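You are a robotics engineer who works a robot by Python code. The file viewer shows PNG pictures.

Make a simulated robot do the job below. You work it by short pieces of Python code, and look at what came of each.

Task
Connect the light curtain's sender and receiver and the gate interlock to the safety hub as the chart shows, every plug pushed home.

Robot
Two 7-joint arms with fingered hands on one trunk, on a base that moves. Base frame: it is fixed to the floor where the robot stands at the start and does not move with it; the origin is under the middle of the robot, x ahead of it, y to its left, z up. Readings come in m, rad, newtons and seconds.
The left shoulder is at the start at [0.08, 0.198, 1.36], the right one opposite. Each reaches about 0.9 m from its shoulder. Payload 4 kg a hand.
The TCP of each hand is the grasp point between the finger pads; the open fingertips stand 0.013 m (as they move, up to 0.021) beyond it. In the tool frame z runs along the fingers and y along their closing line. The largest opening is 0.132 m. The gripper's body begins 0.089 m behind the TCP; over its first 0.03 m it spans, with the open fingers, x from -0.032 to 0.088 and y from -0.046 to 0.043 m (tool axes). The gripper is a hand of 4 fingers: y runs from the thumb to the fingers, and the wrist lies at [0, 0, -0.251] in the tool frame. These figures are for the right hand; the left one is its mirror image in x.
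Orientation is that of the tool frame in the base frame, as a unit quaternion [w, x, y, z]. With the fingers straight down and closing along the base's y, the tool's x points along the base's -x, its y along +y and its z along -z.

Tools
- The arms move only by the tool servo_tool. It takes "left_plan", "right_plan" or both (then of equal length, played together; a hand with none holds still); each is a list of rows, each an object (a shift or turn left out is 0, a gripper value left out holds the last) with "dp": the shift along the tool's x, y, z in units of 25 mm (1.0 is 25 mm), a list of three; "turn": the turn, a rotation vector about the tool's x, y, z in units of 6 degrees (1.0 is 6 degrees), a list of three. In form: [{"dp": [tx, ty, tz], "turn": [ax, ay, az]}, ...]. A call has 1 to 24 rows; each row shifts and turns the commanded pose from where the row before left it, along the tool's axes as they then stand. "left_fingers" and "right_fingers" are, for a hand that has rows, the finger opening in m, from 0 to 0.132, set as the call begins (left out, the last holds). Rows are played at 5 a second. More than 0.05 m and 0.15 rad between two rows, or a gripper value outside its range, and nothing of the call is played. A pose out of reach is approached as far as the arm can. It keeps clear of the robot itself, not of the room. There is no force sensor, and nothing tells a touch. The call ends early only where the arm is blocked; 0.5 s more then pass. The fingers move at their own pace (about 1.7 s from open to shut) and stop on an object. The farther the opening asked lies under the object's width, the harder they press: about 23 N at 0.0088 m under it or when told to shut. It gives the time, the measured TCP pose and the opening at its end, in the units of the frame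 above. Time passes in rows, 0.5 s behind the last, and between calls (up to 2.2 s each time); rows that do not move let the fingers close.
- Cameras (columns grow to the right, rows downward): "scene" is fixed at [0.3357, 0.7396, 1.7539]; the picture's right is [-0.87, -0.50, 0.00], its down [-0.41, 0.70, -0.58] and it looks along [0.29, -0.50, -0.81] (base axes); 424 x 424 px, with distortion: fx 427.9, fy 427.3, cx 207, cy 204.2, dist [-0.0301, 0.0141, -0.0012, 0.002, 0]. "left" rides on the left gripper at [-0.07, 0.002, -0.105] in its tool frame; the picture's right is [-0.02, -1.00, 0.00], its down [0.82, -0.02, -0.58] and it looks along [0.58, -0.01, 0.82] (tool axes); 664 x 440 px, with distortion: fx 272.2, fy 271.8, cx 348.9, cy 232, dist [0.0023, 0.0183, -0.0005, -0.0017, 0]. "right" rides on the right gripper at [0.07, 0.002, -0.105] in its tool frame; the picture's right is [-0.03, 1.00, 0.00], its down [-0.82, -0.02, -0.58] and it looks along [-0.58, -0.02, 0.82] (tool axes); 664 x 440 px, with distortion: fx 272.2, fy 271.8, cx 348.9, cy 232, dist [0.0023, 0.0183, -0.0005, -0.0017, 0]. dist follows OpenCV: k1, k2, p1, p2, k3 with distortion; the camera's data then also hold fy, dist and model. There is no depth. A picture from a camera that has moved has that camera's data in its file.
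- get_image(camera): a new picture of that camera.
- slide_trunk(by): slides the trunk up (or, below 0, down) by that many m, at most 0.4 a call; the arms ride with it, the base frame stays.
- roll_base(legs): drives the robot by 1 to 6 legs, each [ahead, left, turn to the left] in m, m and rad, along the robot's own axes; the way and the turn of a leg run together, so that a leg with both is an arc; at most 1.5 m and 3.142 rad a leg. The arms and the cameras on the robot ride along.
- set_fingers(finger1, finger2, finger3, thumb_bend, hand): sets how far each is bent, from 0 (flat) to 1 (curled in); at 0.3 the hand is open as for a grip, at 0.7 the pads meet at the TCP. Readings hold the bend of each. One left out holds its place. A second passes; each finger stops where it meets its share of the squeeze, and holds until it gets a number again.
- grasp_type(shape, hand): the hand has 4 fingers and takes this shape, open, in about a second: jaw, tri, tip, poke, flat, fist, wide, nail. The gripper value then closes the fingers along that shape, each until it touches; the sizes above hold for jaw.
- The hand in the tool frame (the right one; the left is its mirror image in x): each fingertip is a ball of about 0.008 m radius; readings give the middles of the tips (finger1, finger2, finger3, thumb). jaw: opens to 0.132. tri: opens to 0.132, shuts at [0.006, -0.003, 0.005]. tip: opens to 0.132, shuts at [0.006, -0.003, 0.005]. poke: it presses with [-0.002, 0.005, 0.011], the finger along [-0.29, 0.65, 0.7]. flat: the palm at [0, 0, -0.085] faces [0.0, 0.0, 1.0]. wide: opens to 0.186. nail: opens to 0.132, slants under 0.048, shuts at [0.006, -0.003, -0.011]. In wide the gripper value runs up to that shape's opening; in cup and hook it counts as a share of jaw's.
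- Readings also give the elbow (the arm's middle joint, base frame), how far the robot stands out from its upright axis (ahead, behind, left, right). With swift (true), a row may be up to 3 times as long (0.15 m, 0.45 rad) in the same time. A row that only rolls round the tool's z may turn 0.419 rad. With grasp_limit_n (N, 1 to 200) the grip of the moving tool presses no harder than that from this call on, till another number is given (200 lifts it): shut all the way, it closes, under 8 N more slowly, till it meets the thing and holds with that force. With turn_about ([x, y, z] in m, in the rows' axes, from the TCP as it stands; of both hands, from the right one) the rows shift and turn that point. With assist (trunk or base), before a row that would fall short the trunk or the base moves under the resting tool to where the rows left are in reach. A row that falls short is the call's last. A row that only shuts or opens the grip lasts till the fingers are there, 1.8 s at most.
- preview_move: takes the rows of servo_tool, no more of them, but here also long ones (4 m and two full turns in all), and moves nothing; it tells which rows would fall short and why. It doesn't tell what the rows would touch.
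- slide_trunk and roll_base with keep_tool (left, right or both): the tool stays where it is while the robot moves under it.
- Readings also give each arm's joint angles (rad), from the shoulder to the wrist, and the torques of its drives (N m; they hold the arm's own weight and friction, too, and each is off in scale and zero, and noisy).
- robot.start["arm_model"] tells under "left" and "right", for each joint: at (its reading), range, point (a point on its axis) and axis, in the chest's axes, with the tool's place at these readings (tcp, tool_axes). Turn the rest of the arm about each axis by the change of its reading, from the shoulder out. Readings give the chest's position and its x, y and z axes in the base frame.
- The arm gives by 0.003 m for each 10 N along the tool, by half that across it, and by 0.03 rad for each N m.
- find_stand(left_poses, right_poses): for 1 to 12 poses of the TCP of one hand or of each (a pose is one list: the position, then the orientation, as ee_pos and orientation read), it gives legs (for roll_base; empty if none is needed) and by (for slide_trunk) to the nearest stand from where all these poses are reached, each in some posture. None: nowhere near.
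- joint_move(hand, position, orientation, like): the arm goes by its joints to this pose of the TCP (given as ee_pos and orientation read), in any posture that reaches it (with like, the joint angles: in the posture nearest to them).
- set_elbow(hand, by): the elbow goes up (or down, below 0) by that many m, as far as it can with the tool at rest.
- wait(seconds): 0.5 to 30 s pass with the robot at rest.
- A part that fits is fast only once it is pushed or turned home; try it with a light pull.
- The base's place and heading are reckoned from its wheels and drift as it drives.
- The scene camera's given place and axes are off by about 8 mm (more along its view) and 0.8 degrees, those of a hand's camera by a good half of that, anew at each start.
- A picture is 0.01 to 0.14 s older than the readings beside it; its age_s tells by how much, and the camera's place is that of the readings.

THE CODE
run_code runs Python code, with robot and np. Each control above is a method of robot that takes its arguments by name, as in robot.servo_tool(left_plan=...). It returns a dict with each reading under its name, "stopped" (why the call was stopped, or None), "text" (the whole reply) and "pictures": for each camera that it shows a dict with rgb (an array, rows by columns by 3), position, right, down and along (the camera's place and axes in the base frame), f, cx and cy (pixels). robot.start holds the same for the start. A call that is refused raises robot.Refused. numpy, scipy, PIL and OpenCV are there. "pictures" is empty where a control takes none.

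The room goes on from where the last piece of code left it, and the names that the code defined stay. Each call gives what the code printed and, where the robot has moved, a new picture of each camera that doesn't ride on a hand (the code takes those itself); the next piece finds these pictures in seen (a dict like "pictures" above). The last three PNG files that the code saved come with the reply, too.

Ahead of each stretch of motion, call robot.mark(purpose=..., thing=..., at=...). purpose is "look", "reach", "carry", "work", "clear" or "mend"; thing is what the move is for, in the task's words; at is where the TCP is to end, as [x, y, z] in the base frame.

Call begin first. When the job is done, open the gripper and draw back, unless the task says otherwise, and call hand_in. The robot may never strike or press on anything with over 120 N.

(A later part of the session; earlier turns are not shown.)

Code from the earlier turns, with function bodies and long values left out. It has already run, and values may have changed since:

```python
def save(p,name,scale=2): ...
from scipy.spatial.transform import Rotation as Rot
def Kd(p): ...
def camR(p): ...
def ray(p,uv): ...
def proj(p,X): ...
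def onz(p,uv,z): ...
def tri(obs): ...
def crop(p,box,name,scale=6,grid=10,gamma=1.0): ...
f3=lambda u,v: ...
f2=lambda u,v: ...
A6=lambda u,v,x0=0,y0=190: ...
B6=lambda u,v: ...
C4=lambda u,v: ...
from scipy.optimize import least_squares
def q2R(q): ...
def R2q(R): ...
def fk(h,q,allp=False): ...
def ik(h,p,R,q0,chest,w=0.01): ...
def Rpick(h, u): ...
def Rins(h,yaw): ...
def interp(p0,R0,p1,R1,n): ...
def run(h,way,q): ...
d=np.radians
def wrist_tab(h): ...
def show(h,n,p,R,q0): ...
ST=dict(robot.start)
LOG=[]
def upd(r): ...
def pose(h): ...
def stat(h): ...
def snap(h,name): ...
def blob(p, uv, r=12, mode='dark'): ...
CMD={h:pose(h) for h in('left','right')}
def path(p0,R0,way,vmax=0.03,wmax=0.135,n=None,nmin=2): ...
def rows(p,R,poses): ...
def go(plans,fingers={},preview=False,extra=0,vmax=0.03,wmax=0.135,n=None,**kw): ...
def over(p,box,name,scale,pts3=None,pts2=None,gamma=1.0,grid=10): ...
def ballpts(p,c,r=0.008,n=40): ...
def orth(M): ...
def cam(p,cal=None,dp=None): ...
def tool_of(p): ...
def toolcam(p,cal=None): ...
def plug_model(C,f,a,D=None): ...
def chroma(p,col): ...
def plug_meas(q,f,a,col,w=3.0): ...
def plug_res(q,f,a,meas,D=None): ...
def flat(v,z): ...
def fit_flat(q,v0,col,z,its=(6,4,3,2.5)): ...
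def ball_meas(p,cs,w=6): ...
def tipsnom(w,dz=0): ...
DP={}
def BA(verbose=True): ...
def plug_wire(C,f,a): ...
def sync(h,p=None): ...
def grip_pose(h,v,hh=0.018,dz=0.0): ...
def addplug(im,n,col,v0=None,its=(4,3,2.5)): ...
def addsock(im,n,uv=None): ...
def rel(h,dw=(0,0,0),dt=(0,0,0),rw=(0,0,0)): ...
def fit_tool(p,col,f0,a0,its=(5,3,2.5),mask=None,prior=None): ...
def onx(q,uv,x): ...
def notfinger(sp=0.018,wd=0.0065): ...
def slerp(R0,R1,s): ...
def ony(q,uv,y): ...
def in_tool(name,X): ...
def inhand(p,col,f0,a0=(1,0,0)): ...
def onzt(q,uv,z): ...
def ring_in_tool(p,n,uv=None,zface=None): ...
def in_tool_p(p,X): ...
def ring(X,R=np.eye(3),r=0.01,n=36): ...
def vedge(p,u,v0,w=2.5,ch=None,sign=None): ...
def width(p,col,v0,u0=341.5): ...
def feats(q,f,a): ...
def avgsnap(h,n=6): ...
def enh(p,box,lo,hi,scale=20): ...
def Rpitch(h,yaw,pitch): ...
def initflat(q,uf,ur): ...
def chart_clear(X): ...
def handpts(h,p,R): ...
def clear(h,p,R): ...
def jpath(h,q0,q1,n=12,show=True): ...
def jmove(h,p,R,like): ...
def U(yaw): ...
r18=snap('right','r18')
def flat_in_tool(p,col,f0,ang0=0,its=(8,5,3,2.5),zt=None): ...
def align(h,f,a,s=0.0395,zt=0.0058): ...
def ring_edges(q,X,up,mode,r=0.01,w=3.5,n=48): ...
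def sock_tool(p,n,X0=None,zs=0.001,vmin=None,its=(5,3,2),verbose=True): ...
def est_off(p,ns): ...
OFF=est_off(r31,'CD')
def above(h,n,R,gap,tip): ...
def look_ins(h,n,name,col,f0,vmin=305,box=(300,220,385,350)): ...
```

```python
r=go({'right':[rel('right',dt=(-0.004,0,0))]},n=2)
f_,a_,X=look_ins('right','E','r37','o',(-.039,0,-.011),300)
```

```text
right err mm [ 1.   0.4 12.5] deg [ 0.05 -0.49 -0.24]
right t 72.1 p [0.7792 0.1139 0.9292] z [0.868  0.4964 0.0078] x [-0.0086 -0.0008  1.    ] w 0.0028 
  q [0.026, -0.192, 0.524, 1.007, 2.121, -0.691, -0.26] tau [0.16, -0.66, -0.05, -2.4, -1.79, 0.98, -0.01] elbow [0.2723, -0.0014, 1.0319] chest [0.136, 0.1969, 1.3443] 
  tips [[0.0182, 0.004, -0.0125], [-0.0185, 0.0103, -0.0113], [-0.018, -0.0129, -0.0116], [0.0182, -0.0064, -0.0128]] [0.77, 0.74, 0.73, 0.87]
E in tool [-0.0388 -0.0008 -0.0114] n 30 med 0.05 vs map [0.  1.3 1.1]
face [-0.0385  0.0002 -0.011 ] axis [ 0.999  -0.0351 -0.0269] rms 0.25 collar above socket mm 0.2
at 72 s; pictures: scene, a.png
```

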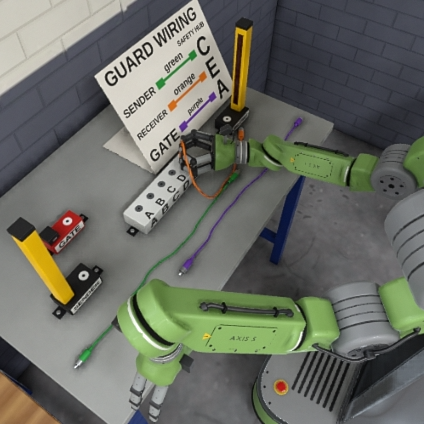

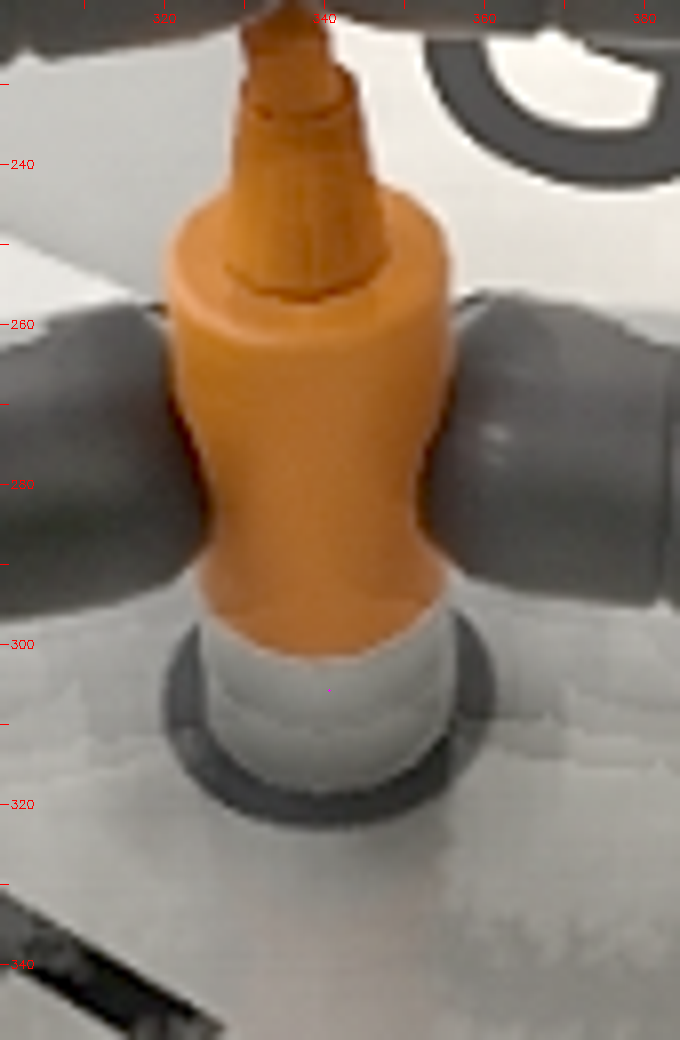

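```python
r=go({'right':[rel('right',dt=(0.0155,0,0))]},n=3)
f_,a_,X=look_ins('right','E','r38','o',(-.039,0,-.011),300)
```

```text
right err mm [-0.4  1.2 -1.8] deg [-0.03  0.41 -0.26]
right t 73.0 p [0.7778 0.1147 0.9304] z [ 0.8682  0.4961 -0.0065] x [0.0072 0.0004 1.    ] w 0.0028 
  q [0.024, -0.23, 0.559, 1.03, 2.072, -0.675, -0.211] tau [-0.78, 10.38, 12.52, 9.0, 1.25, -0.79, 0.03] elbow [0.2658, -0.0034, 1.0322] chest [0.1398, 0.1966, 1.3426] 
  tips [[0.0182, 0.004, -0.0125], [-0.018, 0.0118, -0.0115], [-0.018, -0.0129, -0.0116], [0.0182, -0.0064, -0.0128]] [0.77, 0.73, 0.73, 0.87]
E in tool [-0.04   -0.0002 -0.0106] n 30 med 0.07 vs map [-1.4  0.7  0.2]
face [-0.0401 -0.0004 -0.0103] axis [ 0.9995 -0.0146 -0.0293] rms 0.36 collar above socket mm -0.0
at 73 s; pictures: scene, a.png
```

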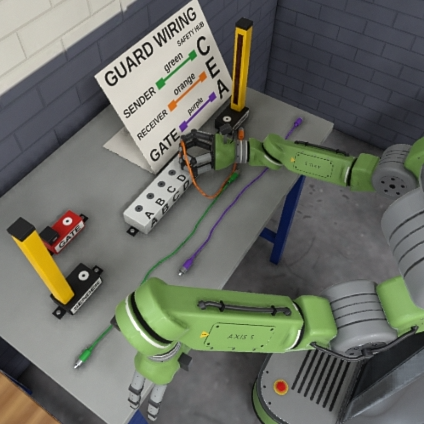

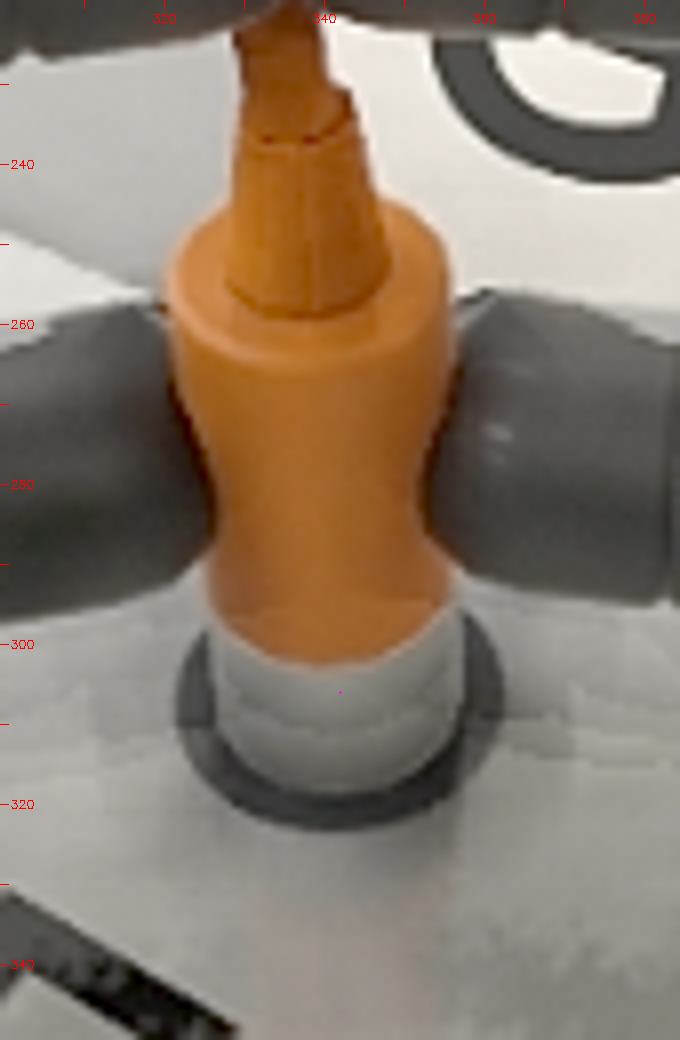

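```python
p,R=CMD['right']
robot.mark(purpose='clear',thing="the orange plug in socket E",at=(p+R@[0.02,0,-0.05]).tolist())
r=go({'right':[rel('right',dt=(-0.002,0,0))]},{'right':0.026},n=1,extra=2)
r=go({'right':[rel('right',dt=(0.002,0,-0.03)),rel('right',dt=(0.02,0.012,-0.05))]},vmax=0.02)
r39=snap('right','r39'); save(r39,'r.png'); s=snap('scene','s14'); crop(s,(125,90,275,215),'b.png',7,gamma=0.7)
```

```text
right err mm [-1.   1.2  0.6] deg [ 0.02 -0.08 -0.18]
right t 74.0 p [0.7772 0.1147 0.9308] z [0.8676 0.4973 0.0014] x [-0.0014 -0.0004  1.    ] w 0.0254 
  q [0.024, -0.223, 0.546, 1.03, 2.091, -0.681, -0.23] tau [0.04, 8.93, 10.33, 6.39, 0.56, -0.21, 0.05] elbow [0.2658, -0.0034, 1.0322] chest [0.1408, 0.1977, 1.3441] 
  tips [[0.0173, 0.0216, -0.0114], [-0.0183, 0.0218, -0.0094], [-0.018, -0.0224, -0.0096], [0.0181, -0.0214, -0.0115]] [0.66, 0.67, 0.67, 0.51]
right err mm [ 0.3 -0.4  0.8] deg [ 0.    0.   -0.16]
right t 75.4 p [0.7412 0.0777 0.951 ] z [0.8674 0.4976 0.    ] x [0. 0. 1.] w 0.0269 
  q [0.147, -0.394, 0.661, 1.119, 2.009, -0.805, -0.082] tau [-0.25, 7.4, 9.86, 6.61, 0.79, -0.11, -0.01] elbow [0.2301, -0.0054, 1.0448] chest [0.1387, 0.1959, 1.3492] 
  tips [[0.0178, 0.0211, -0.011], [-0.018, 0.02, -0.0107], [-0.018, -0.0224, -0.0096], [0.0179, -0.0206, -0.0115]] [0.67, 0.67, 0.67, 0.52]
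at 75 s; pictures: scene, r.png, b.png
```

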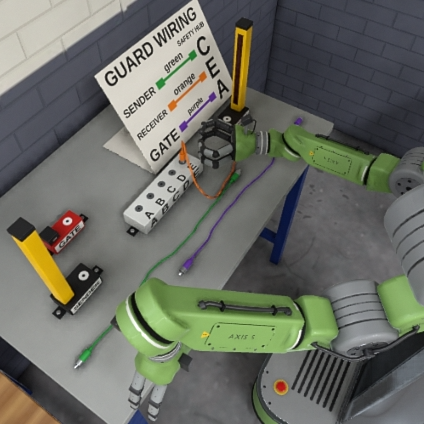

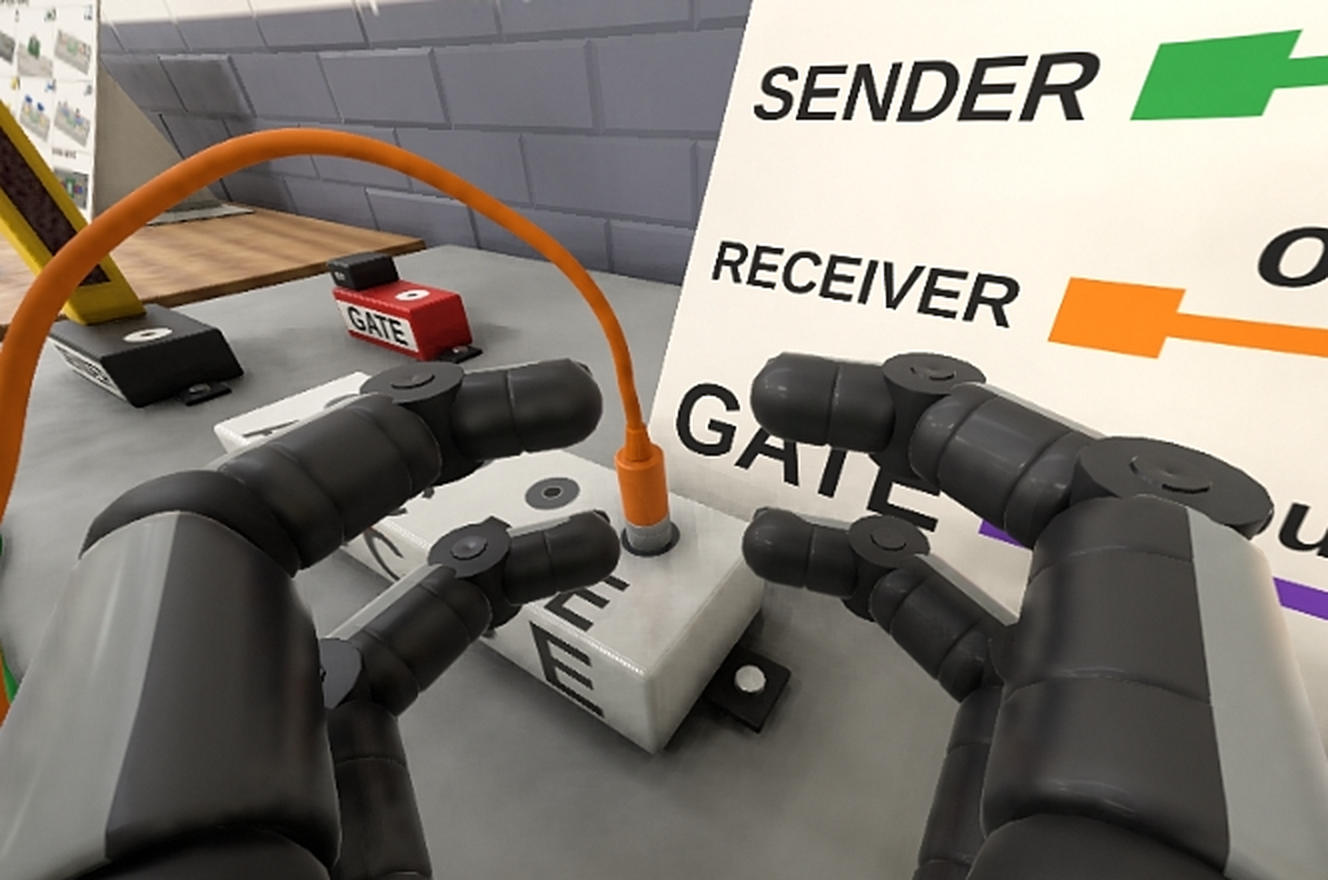

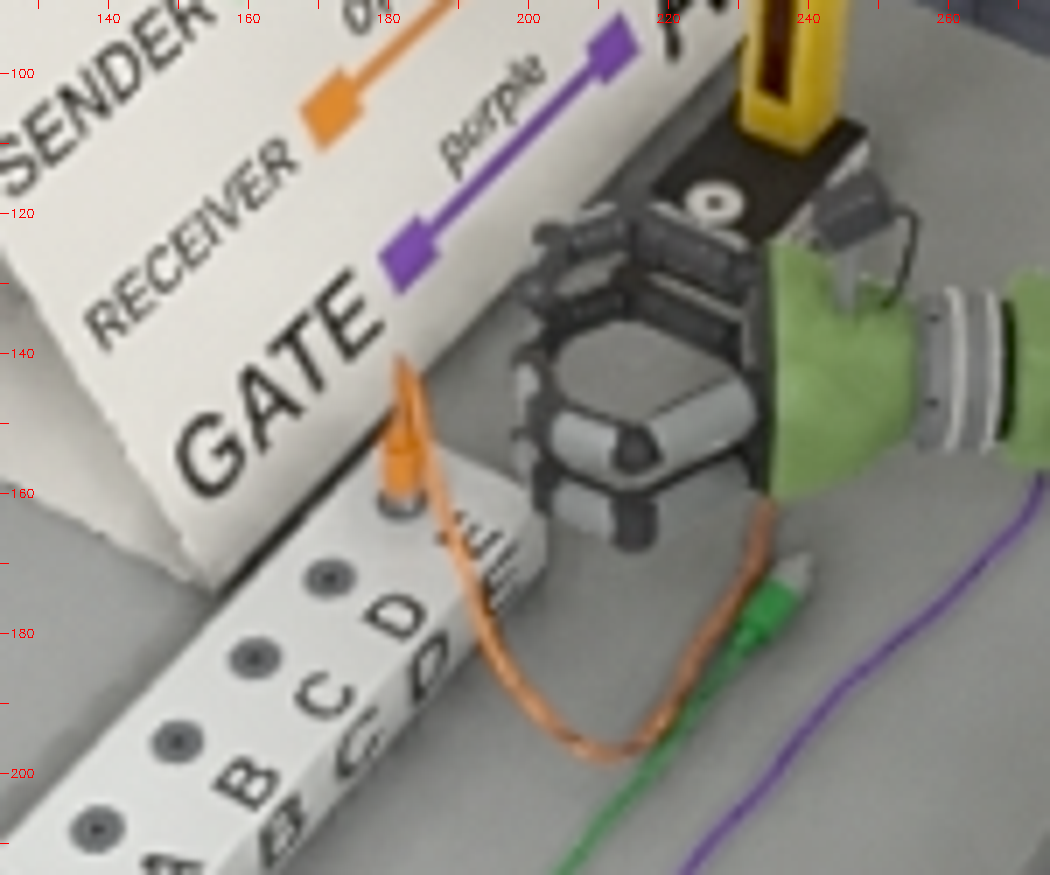

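```python
def sim(h,way,**k):
    q=np.array(ST[h+'_joint angles']); ch=np.array(ST['chest position']); Q=[];C=[];E=[]
    for pp,R_ in path(*CMD[h],way,**k):
        q,e=ik(h,pp,R_,q,ch); Q.append(q); C.append(clear(h,pp,R_)); E.append(e)
    Q=np.array(Q); print('rows',len(Q),'qmin',Q.min(0).round(2),'qmax',Q.max(0).round(2),'\n end',Q[-1].round(2),'min|j6| %.2f'%np.abs(Q[:,5]).min(),'max step %.2f'%np.abs(np.diff(Q,axis=0)).max(),'err %.4f'%max(E),'clear',np.min(C,0).round(3))
p,R=CMD['right']; Rk=Rpick('right',U(d(-68)))
way=[((0.715,0.01,0.955),slerp(R,Rk,.45)),((0.678,-0.06,0.925),Rk)]
sim('right',way); go({'right':way},preview=True)
robot.mark(purpose='reach',thing="the orange lead's plug for the receiver",at=[0.68,-0.07,0.847])
r=go({'right':way},{'right':0.024})
r40=snap('right','r40'); save(r40,'r.png')
```

```text
rows 17 qmin [ 0.12 -0.41  0.7   0.83  0.88 -2.36 -0.01] qmax [ 0.37 -0.    1.08  1.11  1.92 -0.86  0.5 ] 
 end [ 0.12 -0.    1.02  0.83  0.88 -2.36  0.37] min|j6| 0.86 max step 0.14 err 0.0001 clear [0.083 0.022 0.05 ]
17 rows every row is in reach
right fingertips at the last pose, as now bent (base frame): [[0.69, -0.035, 0.937], [0.703, -0.069, 0.937], [0.664, -0.085, 0.936], [0.651, -0.051, 0.937]]
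right err mm [-1.2  0.2  3.4] deg [ 0.19 -0.13  0.17]
right t 79.2 p [ 0.6768 -0.0598  0.9284] z [ 0.0022  0.0033 -1.    ] x [-0.3774  0.926   0.0022] w 0.0233 
  q [0.126, -0.012, 1.038, 0.836, 0.892, -2.37, 0.375] tau [-0.53, 13.36, 12.51, 6.2, -0.03, 0.0, 0.01] elbow [0.3771, -0.0227, 1.1264] chest [0.1395, 0.1984, 1.3508] 
  tips [[0.0178, 0.0195, -0.0109], [-0.0184, 0.0203, -0.0114], [-0.0179, -0.02, -0.0111], [0.0179, -0.0195, -0.011]] [0.68, 0.68, 0.68, 0.52]
at 79 s; pictures: scene, r.png
```

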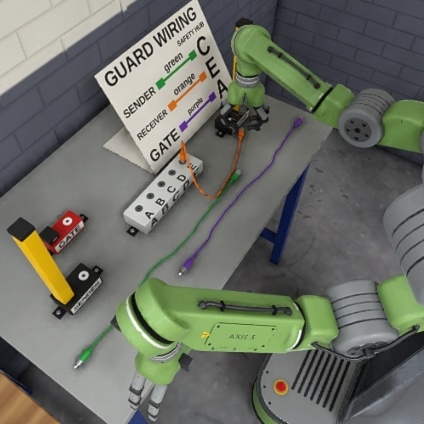

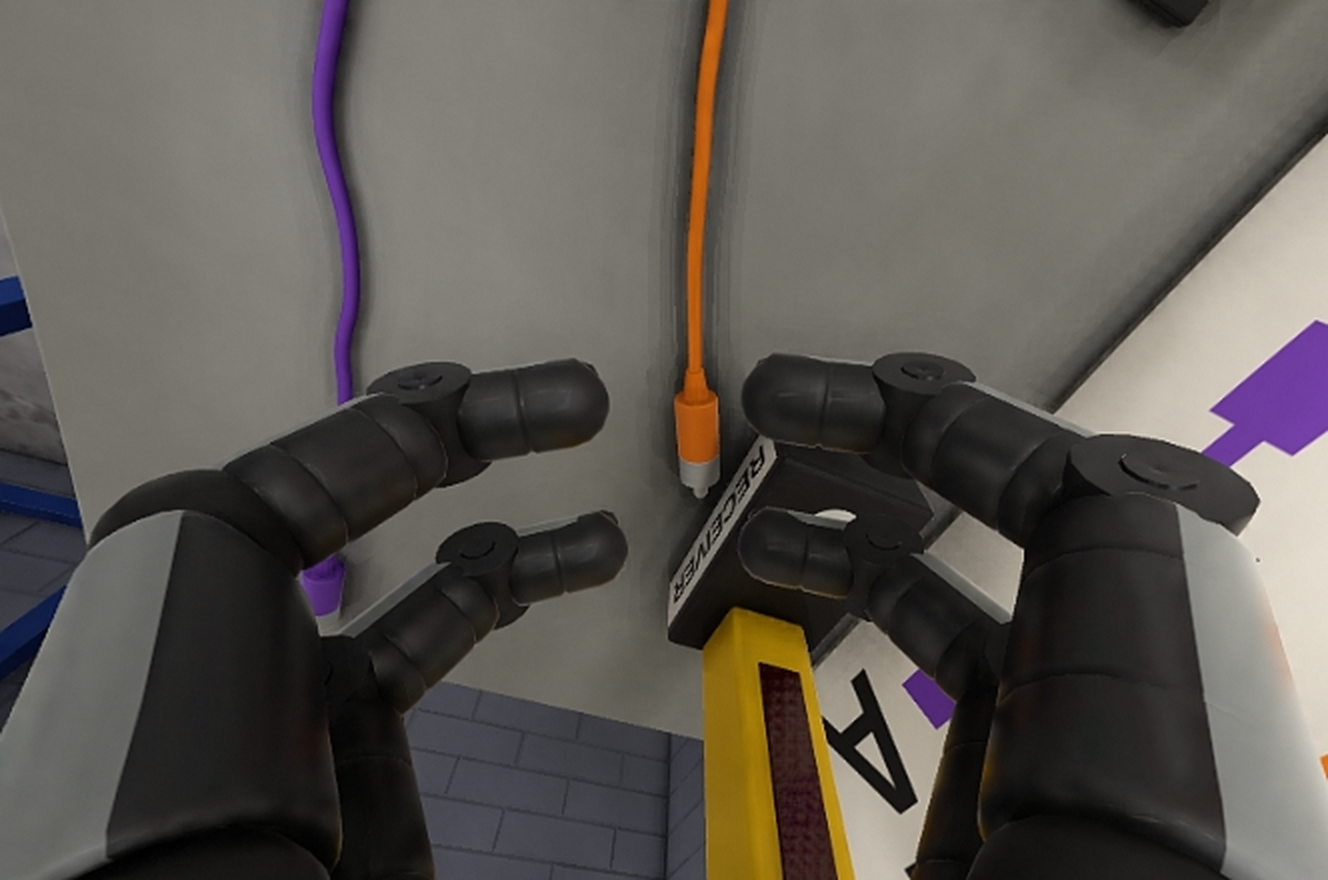

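```python
q=toolcam(r40); f0=onzt(q,f2(699,482),0.069)
f_,a_,m=flat_in_tool(r40,'o',f0,0.0,its=(4,3,2.5))
qc=cam(r40)
crop(r40,(320,190,480,330),'a.png',7,gamma=.5)
crop(r18,(320,230,460,400),'b.png',6,gamma=.5)
```

```text
face [-0.0567  0.0041  0.0688] yaw -1.2 n 33 rms 0.18 world [ 0.7029 -0.1102  0.8579]
at 79 s; pictures: a.png, b.png
```

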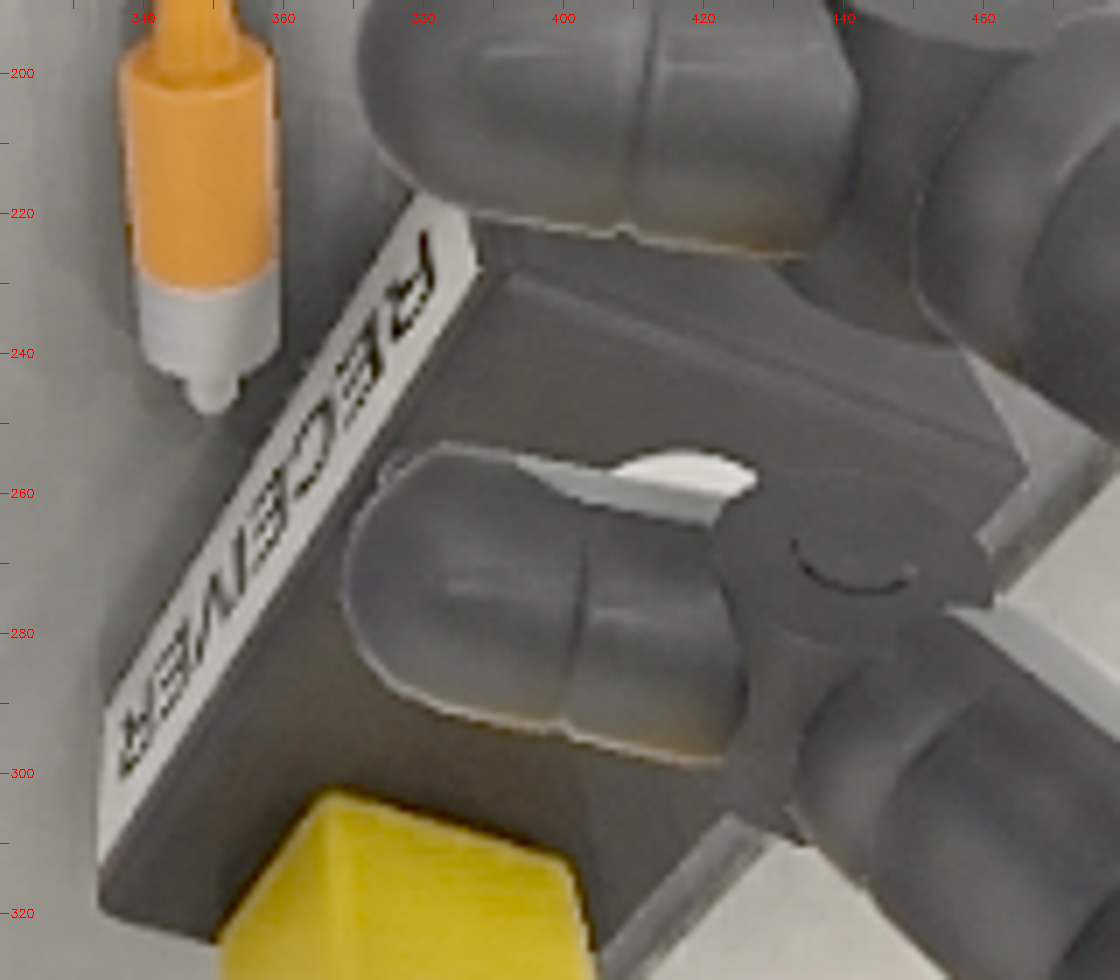

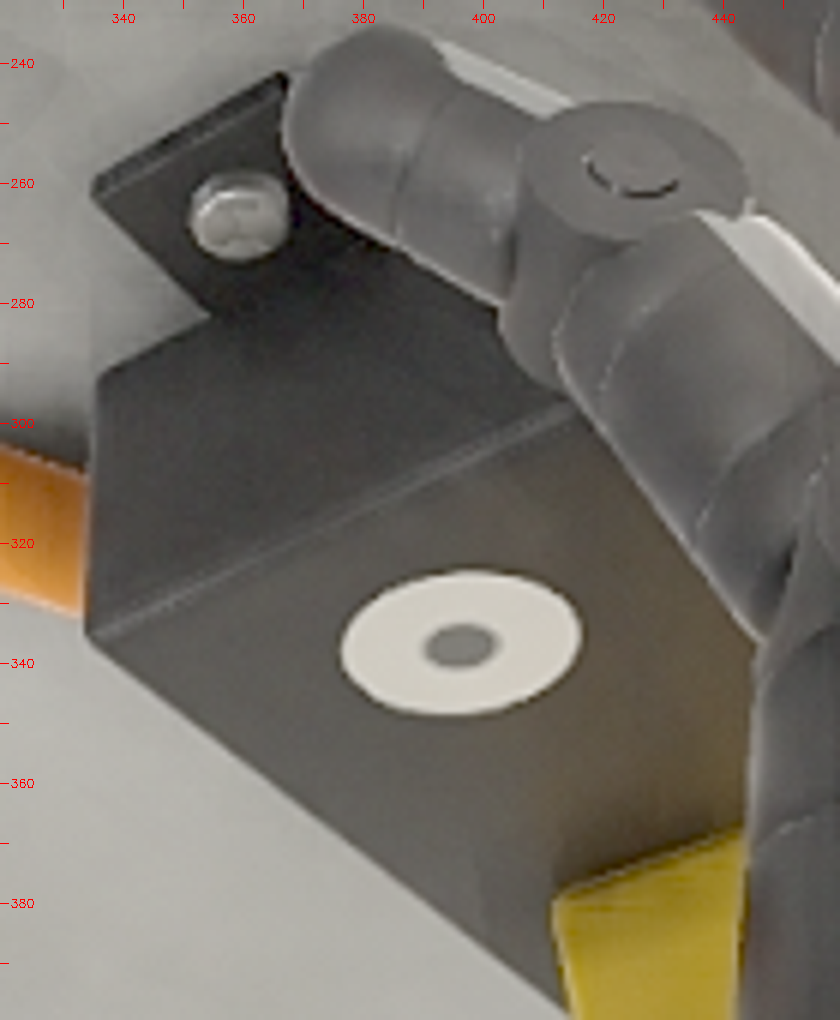

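```python
for n,uv,z in[('front-left top',(391,229),.8846),('back-left top',(466,256),.8846),('front-right top',(334,319),.8846),('post fl',(366,303),.8846),('post bl',(401,313),.8846)]:
    X=onz(qc,uv,z); Xt=in_tool_p(r40,X); print(n,X,'s along plug %.4f, side %.4f'%((Xt-f_)@a_,(Xt-f_)@np.cross([0,0,1],a_)))
q18=cam(r18,dp=DP['r18'])
for uv,z in[((334,335.5),.8853),((336,292),.8512),((412,379),.8853)]: print(onz(q18,uv,z)+OFF)
```

```text
front-left top [ 0.7176 -0.0769  0.8846] s along plug 0.0249, side 0.0267
back-left top [ 0.775  -0.0789  0.8846] s along plug 0.0004, side 0.0786
front-right top [ 0.7131 -0.1723  0.8846] s along plug -0.0610, side -0.0150
post fl [ 0.7299 -0.1457  0.8846] s along plug -0.0432, side 0.0109
post bl [ 0.7608 -0.147   0.8846] s along plug -0.0566, side 0.0387
[ 0.72   -0.0757  0.8846]
[ 0.7189 -0.0772  0.8505]
[ 0.7276 -0.1455  0.8846]
at 79 s; pictures: none, as the robot has not moved
```

```python
def align2(h,f,a,s,zt,skew=0):
    p,R=CMD[h]; sg=1 if h=='right' else -1
    ang=np.arctan2(a[1]*sg,a[0]*sg)+skew; R1=R@Rot.from_rotvec([0,0,ang]).as_matrix(); X=p+R@(f+a*s)
    return X-R1@np.array([-sg*0.018,0,zt]),R1
w=align2('right',f_,a_,0.0285,0.021,d(-14))
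r=go({'right':[w]},{'right':0.022},vmax=0.018,grasp_limit_n=8)
r41=snap('right','r41'); save(r41,'r.png')
a0=np.array([np.cos(d(14)),np.sin(d(14)),0]); f_,a_,m=flat_in_tool(r41,'o',np.array([-0.018,0,0.021])-0.0285*a0,d(14),its=(6,4,3,2.5)); print(f_+a_*0.0285)
tp,tR=tool_of(r41); print('corner',in_tool_p(r41,np.array([0.7185,-0.0765,0.8846])))
```

```text
right err mm [-0.9  0.2 -0.3] deg [ 0.15  0.05 -0.26]
right t 80.6 p [ 0.68   -0.0703  0.8768] z [-0.0009  0.0027 -1.    ] x [-0.6007  0.7995  0.0027] w 0.0228 
  q [0.147, 0.033, 0.869, 0.853, 0.768, -2.183, -0.03] tau [0.02, 12.8, 12.68, 6.34, -0.04, 0.06, 0.02] elbow [0.3758, -0.0234, 1.1092] chest [0.1401, 0.1978, 1.3536] 
  tips [[0.018, 0.0185, -0.0115], [-0.0185, 0.0198, -0.0111], [-0.0177, -0.0193, -0.0115], [0.0187, -0.0194, -0.011]] [0.69, 0.69, 0.69, 0.53]
face [-0.0462 -0.0065  0.0201] yaw 14.0 n 33 rms 0.17 world [ 0.7019 -0.1116  0.8572]
[-0.0185  0.0004  0.0201]
corner [-0.0281  0.0279 -0.0072]
at 81 s; pictures: scene, r.png
```

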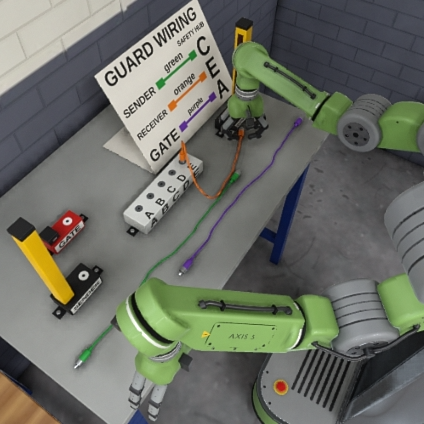

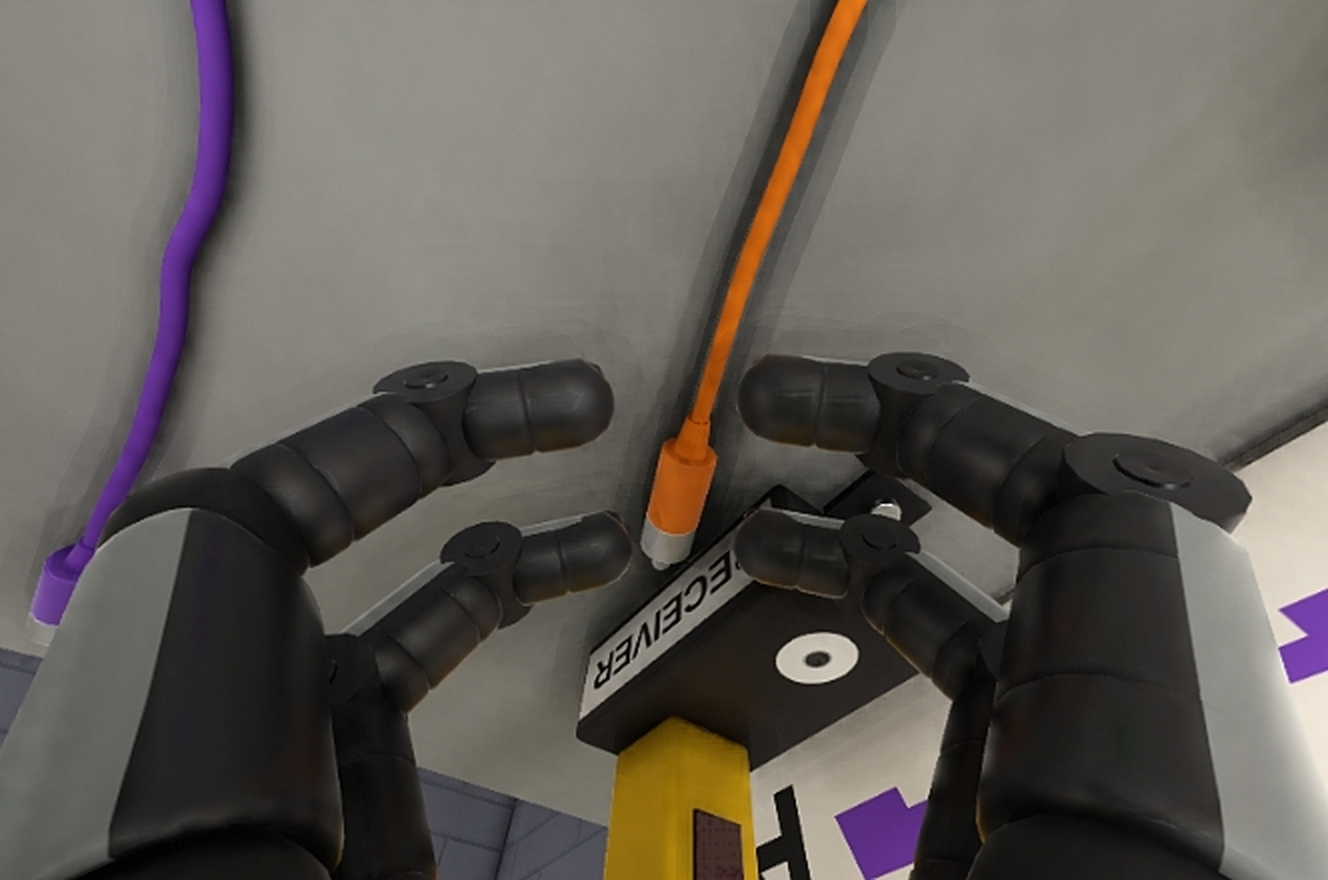

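```python
Xs=sock_tool(r41,'recv')
r=go({'right':[rel('right',dt=(0.0,0.0004,0.0316))]},vmax=0.012)
r=go({'right':[rel('right')]},{'right':0.0},n=1,grasp_limit_n=8)
r42=snap('right','r42'); q=toolcam(r42)
a0=np.array([np.cos(d(7)),np.sin(d(7)),0])
f_,a_,m,res,sd=inhand(r42,'o',np.array([-0.018,0,-.0105])-0.0285*a0,a0); print(f_,a_,res.round(1),sd)
over(q,(280,170,410,340),'a.png',6,plug_wire(q['position'],f_,a_),gamma=.6)
```

```text
recv in tool [-0.0632  0.0349 -0.0078] n 48 med 0.09 vs map [-0.8 -0.8  0.5]
right err mm [ 0.5 -1.4  2.2] deg [ 0.05 -0.15 -0.26]
right t 81.9 p [ 0.6817 -0.0717  0.8477] z [ 0.0027  0.0009 -1.    ] x [-0.6007  0.7995 -0.0009] w 0.0229 
  q [0.147, 0.068, 0.777, 0.836, 0.698, -2.065, -0.098] tau [-0.28, 11.44, 11.02, 5.47, -0.05, 0.1, 0.02] elbow [0.3752, -0.0246, 1.1026] chest [0.1397, 0.198, 1.3537] 
  tips [[0.018, 0.0185, -0.0115], [-0.0185, 0.0198, -0.0111], [-0.0177, -0.0193, -0.0115], [0.0187, -0.0194, -0.011]] [0.69, 0.69, 0.69, 0.53]
right err mm [ 0.6 -1.2  2.4] deg [-0.15 -0.31 -0.15]
right t 82.6 p [ 0.6818 -0.0715  0.8479] z [ 0.0054 -0.0027 -1.    ] x [-0.6021  0.7984 -0.0054] w 0.0125 
  q [0.147, 0.068, 0.777, 0.838, 0.696, -2.063, -0.099] tau [-0.08, 11.1, 10.83, 5.25, -0.19, -0.08, 0.07] elbow [0.3749, -0.0259, 1.1009] chest [0.1389, 0.1973, 1.3542] 
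  tips [[0.0178, 0.0126, -0.0111], [-0.0184, 0.0135, -0.011], [-0.0182, -0.0144, -0.0115], [0.0176, -0.0139, -0.0105]] [0.73, 0.72, 0.72, 0.57]
[-0.0433 -0.0031 -0.0116] [ 0.9862  0.1458 -0.078 ] [-0.3 -0.1  0.2  0.5  0.1 -0.2 -0.1 -0.2  0.1  0.1  0.1  0.2 -0.2 -0.5
  0.   1.5] [0.0008 0.0001 0.0004 0.007  0.0211]
at 83 s; pictures: scene, a.png
```

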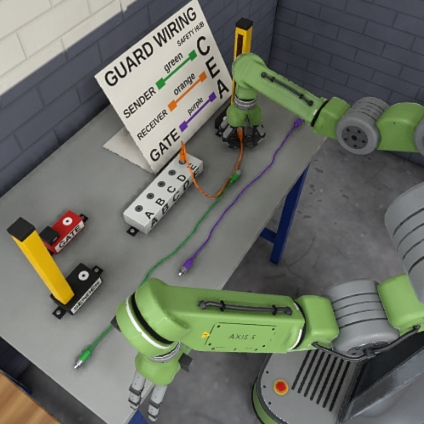

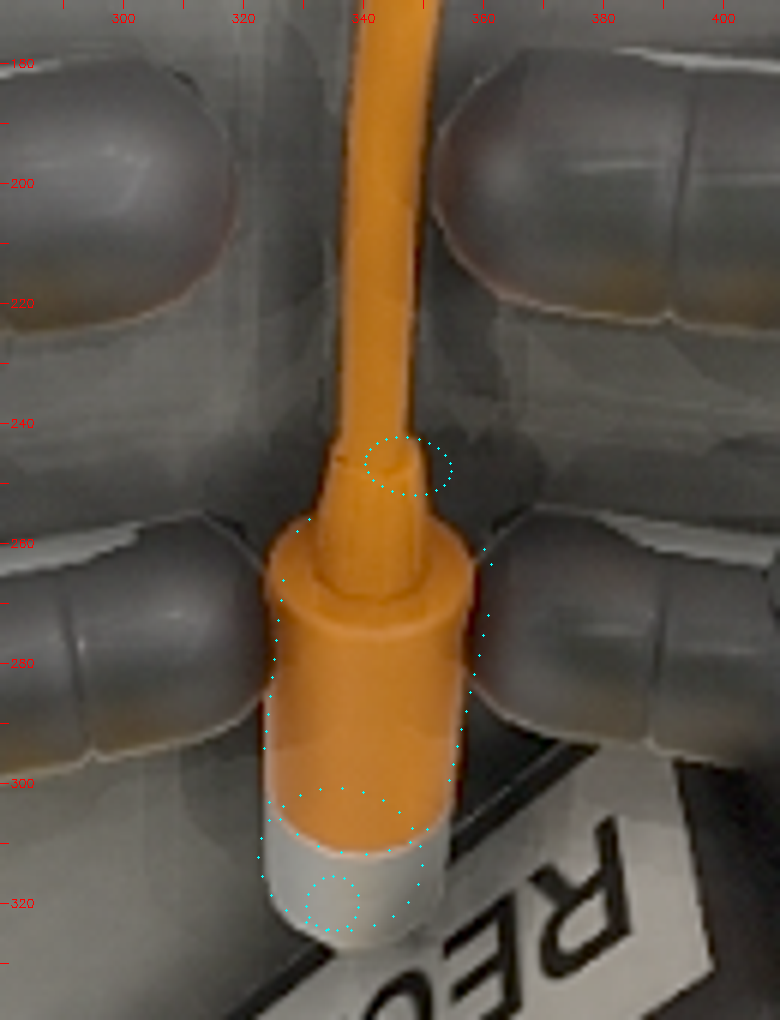

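```python
POSTS=[np.array([0.7445,-0.1605]),np.array([0.785,0.5635])]
def handpts(h,p,R,w=0.013):
    s=1 if h=='right' else -1; L=[]
    for x in(.018,-.018):
        for sy in(1,-1):
            L+=[((x,sy*w,-.011),.008),((x,sy*(w+.020),-.021),.0115),((x,sy*(w+.03),-.035),.010),((x,sy*(w*.6+.045),-.05),.014),((x,sy*.043,-.075),.012)]
    L+=[((s*.075,0,-.105),.022),((0,0,-.115),.05),((0,0,-.18),.045),((0,0,-.251),.058)]
    return [(p+R@np.array(a),r) for a,r in L]
def wristpath(h,way,qend,R_end,n,hold=0.12):
    """TCP through the way points while the wrist joints and forearm pitch run evenly to qend"""
    ch=np.array(ST['chest position']); p0,R0=CMD[h]
    q0,_=ik(h,p0,R0,np.array(ST[h+'_joint angles']),ch,0.003); q1,e=ik(h,np.array(way[-1]),R_end,np.array(qend),ch,0.02); q1,e=ik(h,np.array(way[-1]),R_end,q1,ch,0.001)
    from scipy.interpolate import PchipInterpolator
    P=PchipInterpolator(np.linspace(0,1,len(way)+1),np.vstack([p0]+list(way)))
    w=np.ones(n); w[0]=w[-1]=.45; w[1]=w[-2]=.85; T=np.cumsum(w)/w.sum(); out=[]; q=q0.copy(); Q=[]
    for s in T:
        u=np.clip((s-hold)/(1-hold),0,1); qi=q0+(q1-q0)*u
        def f(v):
            qq=np.r_[v,qi[4:]]; return np.r_[(fk(h,qq)[0]+ch-P(s))*10,v[1:].sum()-qi[1:4].sum()]
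        v=least_squares(f,q[:4]).x; q=np.r_[v,qi[4:]]; out.append((P(s),fk(h,q)[1])); Q.append(q)
    out[-1]=(np.array(way[-1],float),R_end); return out,np.array(Q)
def play(h,poses,preview=False,fingers=None,**kw):
    a={h+'_plan':rows(*CMD[h],poses)}
    if preview: print(robot.preview_move(**a)['text']); return
    if fingers is not None: a[h+'_fingers']=fingers
    r=upd(robot.servo_tool(**a,**kw)); CMD[h]=poses[-1]; p,R=pose(h)
    print(h,'err mm',((p-CMD[h][0])*1000).round(1),'deg',np.degrees(Rot.from_matrix(R@CMD[h][1].T).as_rotvec()).round(2)); stat(h); LOG.append(r['text']); return r
r43=snap('right','r43'); f_,a_,m,res,sd=inhand(r43,'o',(-.046,-.001,-.0105),(1,.04,0)); print(f_,a_,res.std()); crop(r43,(280,170,410,340),'a.png',5,gamma=.6)
RRv=Rins('right',d(-25)); tip_t=np.array([-0.055,-0.001,-0.0108]); w1=above('right','recv',RRv,0.02,tip_t); print(w1[0])
p,R=CMD['right']
poses,Q=wristpath('right',[p+[-0.008,0.008,0.05],(0.675,-0.035,0.95),(0.70,-0.045,0.975),(0.735,-0.08,0.972),w1[0]],[0,-.3,.6,1.0,1.0,.65,.3],RRv,24,0.08)
pr=(p,R)
for (pp,R_),q in zip(poses,Q):
    print(pp.round(3),R_[:,2].round(2),q.round(2),clear('right',pp,R_).round(3),'tip',(pp+R_@tip_t).round(3),'%.2f'%Rot.from_matrix(pr[1].T@R_).magnitude()); pr=(pp,R_)
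```

```text
[-0.0444 -0.002  -0.0108] [ 0.994   0.0713 -0.0826] 0.24009603352469092
[ 0.7553 -0.105   0.9596]
[ 0.68 -0.07  0.85] [-0.  0. -1.] [ 0.15  0.05  0.82  0.8   0.69 -2.06 -0.1 ] [0.077 0.032 0.001] tip [ 0.712 -0.115  0.861] 0.00
[ 0.678 -0.069  0.859] [ 0. -0. -1.] [ 0.15  0.01  0.93  0.74  0.69 -2.06 -0.1 ] [0.083 0.034 0.01 ] tip [ 0.71  -0.114  0.87 ] 0.00
[ 0.676 -0.068  0.87 ] [ 0.04  0.04 -1.  ] [ 0.17 -0.09  1.1   0.65  0.7  -2.   -0.1 ] [0.092 0.036 0.021] tip [ 0.705 -0.114  0.881] 0.08
[ 0.674 -0.065  0.882] [ 0.13  0.1  -0.99] [ 0.21 -0.23  1.29  0.59  0.72 -1.87 -0.08] [0.104 0.046 0.03 ] tip [ 0.697 -0.116  0.891] 0.16
[ 0.673 -0.063  0.893] [ 0.23  0.15 -0.96] [ 0.24 -0.37  1.45  0.56  0.74 -1.75 -0.06] [0.113 0.055 0.039] tip [ 0.689 -0.116  0.9  ] 0.16
[ 0.673 -0.059  0.905] [ 0.32  0.18 -0.93] [ 0.27 -0.51  1.58  0.56  0.76 -1.62 -0.04] [0.122 0.059 0.047] tip [ 0.683 -0.114  0.909] 0.16
[ 0.674 -0.051  0.919] [ 0.42  0.21 -0.88] [ 0.28 -0.66  1.68  0.59  0.77 -1.49 -0.03] [0.132 0.061 0.056] tip [ 0.677 -0.107  0.919] 0.15
[ 0.674 -0.043  0.932] [ 0.51  0.22 -0.83] [ 0.29 -0.8   1.75  0.65  0.79 -1.37 -0.01] [0.142 0.066 0.065] tip [ 0.672 -0.099  0.929] 0.14
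[ 0.674 -0.037  0.943] [ 0.59  0.23 -0.77] [ 0.29 -0.92  1.77  0.73  0.81 -1.24  0.01] [0.151 0.069 0.072] tip [ 0.668 -0.092  0.936] 0.14
[ 0.675 -0.035  0.952] [ 0.67  0.22 -0.71] [ 0.3  -1.01  1.75  0.83  0.83 -1.12  0.03] [0.158 0.07  0.077] tip [ 0.664 -0.089  0.94 ] 0.14
[ 0.679 -0.036  0.96 ] [ 0.74  0.2  -0.64] [ 0.3  -1.07  1.71  0.92  0.85 -0.99  0.05] [0.162 0.07  0.081] tip [ 0.664 -0.087  0.943] 0.14
[ 0.684 -0.038  0.967] [ 0.81  0.17 -0.56] [ 0.3  -1.08  1.65  0.98  0.86 -0.87  0.06] [0.162 0.068 0.084] tip [ 0.666 -0.086  0.945] 0.14
[ 0.691 -0.041  0.972] [ 0.86  0.14 -0.49] [ 0.29 -1.07  1.58  1.02  0.88 -0.74  0.08] [0.16  0.065 0.086] tip [ 0.671 -0.086  0.946] 0.13
[ 0.698 -0.044  0.975] [ 0.9   0.11 -0.42] [ 0.27 -1.04  1.48  1.07  0.9  -0.62  0.1 ] [0.155 0.063 0.084] tip [ 0.677 -0.085  0.944] 0.13
[ 0.705 -0.049  0.975] [ 0.93  0.07 -0.35] [ 0.25 -0.98  1.37  1.11  0.92 -0.49  0.12] [0.149 0.059 0.081] tip [ 0.683 -0.086  0.939] 0.13
[ 0.713 -0.056  0.974] [ 0.96  0.02 -0.28] [ 0.23 -0.91  1.27  1.13  0.94 -0.36  0.13] [0.14  0.051 0.079] tip [ 0.691 -0.089  0.935] 0.13
[ 0.722 -0.065  0.974] [ 0.97 -0.04 -0.22] [ 0.21 -0.83  1.16  1.14  0.95 -0.24  0.15] [0.13  0.041 0.077] tip [ 0.7   -0.093  0.93 ] 0.13
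[ 0.73  -0.074  0.973] [ 0.98 -0.1  -0.17] [ 0.18 -0.76  1.07  1.15  0.97 -0.11  0.17] [0.121 0.032 0.075] tip [ 0.709 -0.096  0.926] 0.12
[ 0.736 -0.081  0.972] [ 0.98 -0.16 -0.12] [ 0.15 -0.69  0.98  1.15  0.99  0.01  0.19] [0.113 0.025 0.075] tip [ 0.717 -0.098  0.922] 0.12
[ 0.742 -0.088  0.97 ] [ 0.97 -0.22 -0.08] [ 0.12 -0.62  0.9   1.15  1.01  0.14  0.2 ] [0.106 0.02  0.075] tip [ 0.724 -0.099  0.918] 0.12
[ 0.747 -0.093  0.967] [ 0.96 -0.28 -0.04] [ 0.08 -0.55  0.82  1.15  1.03  0.26  0.22] [0.098 0.016 0.068] tip [ 0.731 -0.1    0.914] 0.12
[ 0.751 -0.099  0.964] [ 0.94 -0.34 -0.02] [ 0.04 -0.48  0.76  1.13  1.04  0.39  0.24] [0.091 0.012 0.059] tip [ 0.738 -0.1    0.91 ] 0.12
[ 0.754 -0.103  0.961] [ 0.92 -0.39 -0.  ] [ 0.01 -0.43  0.72  1.11  1.06  0.5   0.25] [0.085 0.01  0.052] tip [ 0.743 -0.1    0.906] 0.10
[ 0.755 -0.105  0.96 ] [ 0.91 -0.42  0.  ] [-0.01 -0.41  0.7   1.1   1.07  0.55  0.26] [0.082 0.009 0.05 ] tip [ 0.746 -0.1    0.905] 0.05
at 83 s; pictures: a.png
```

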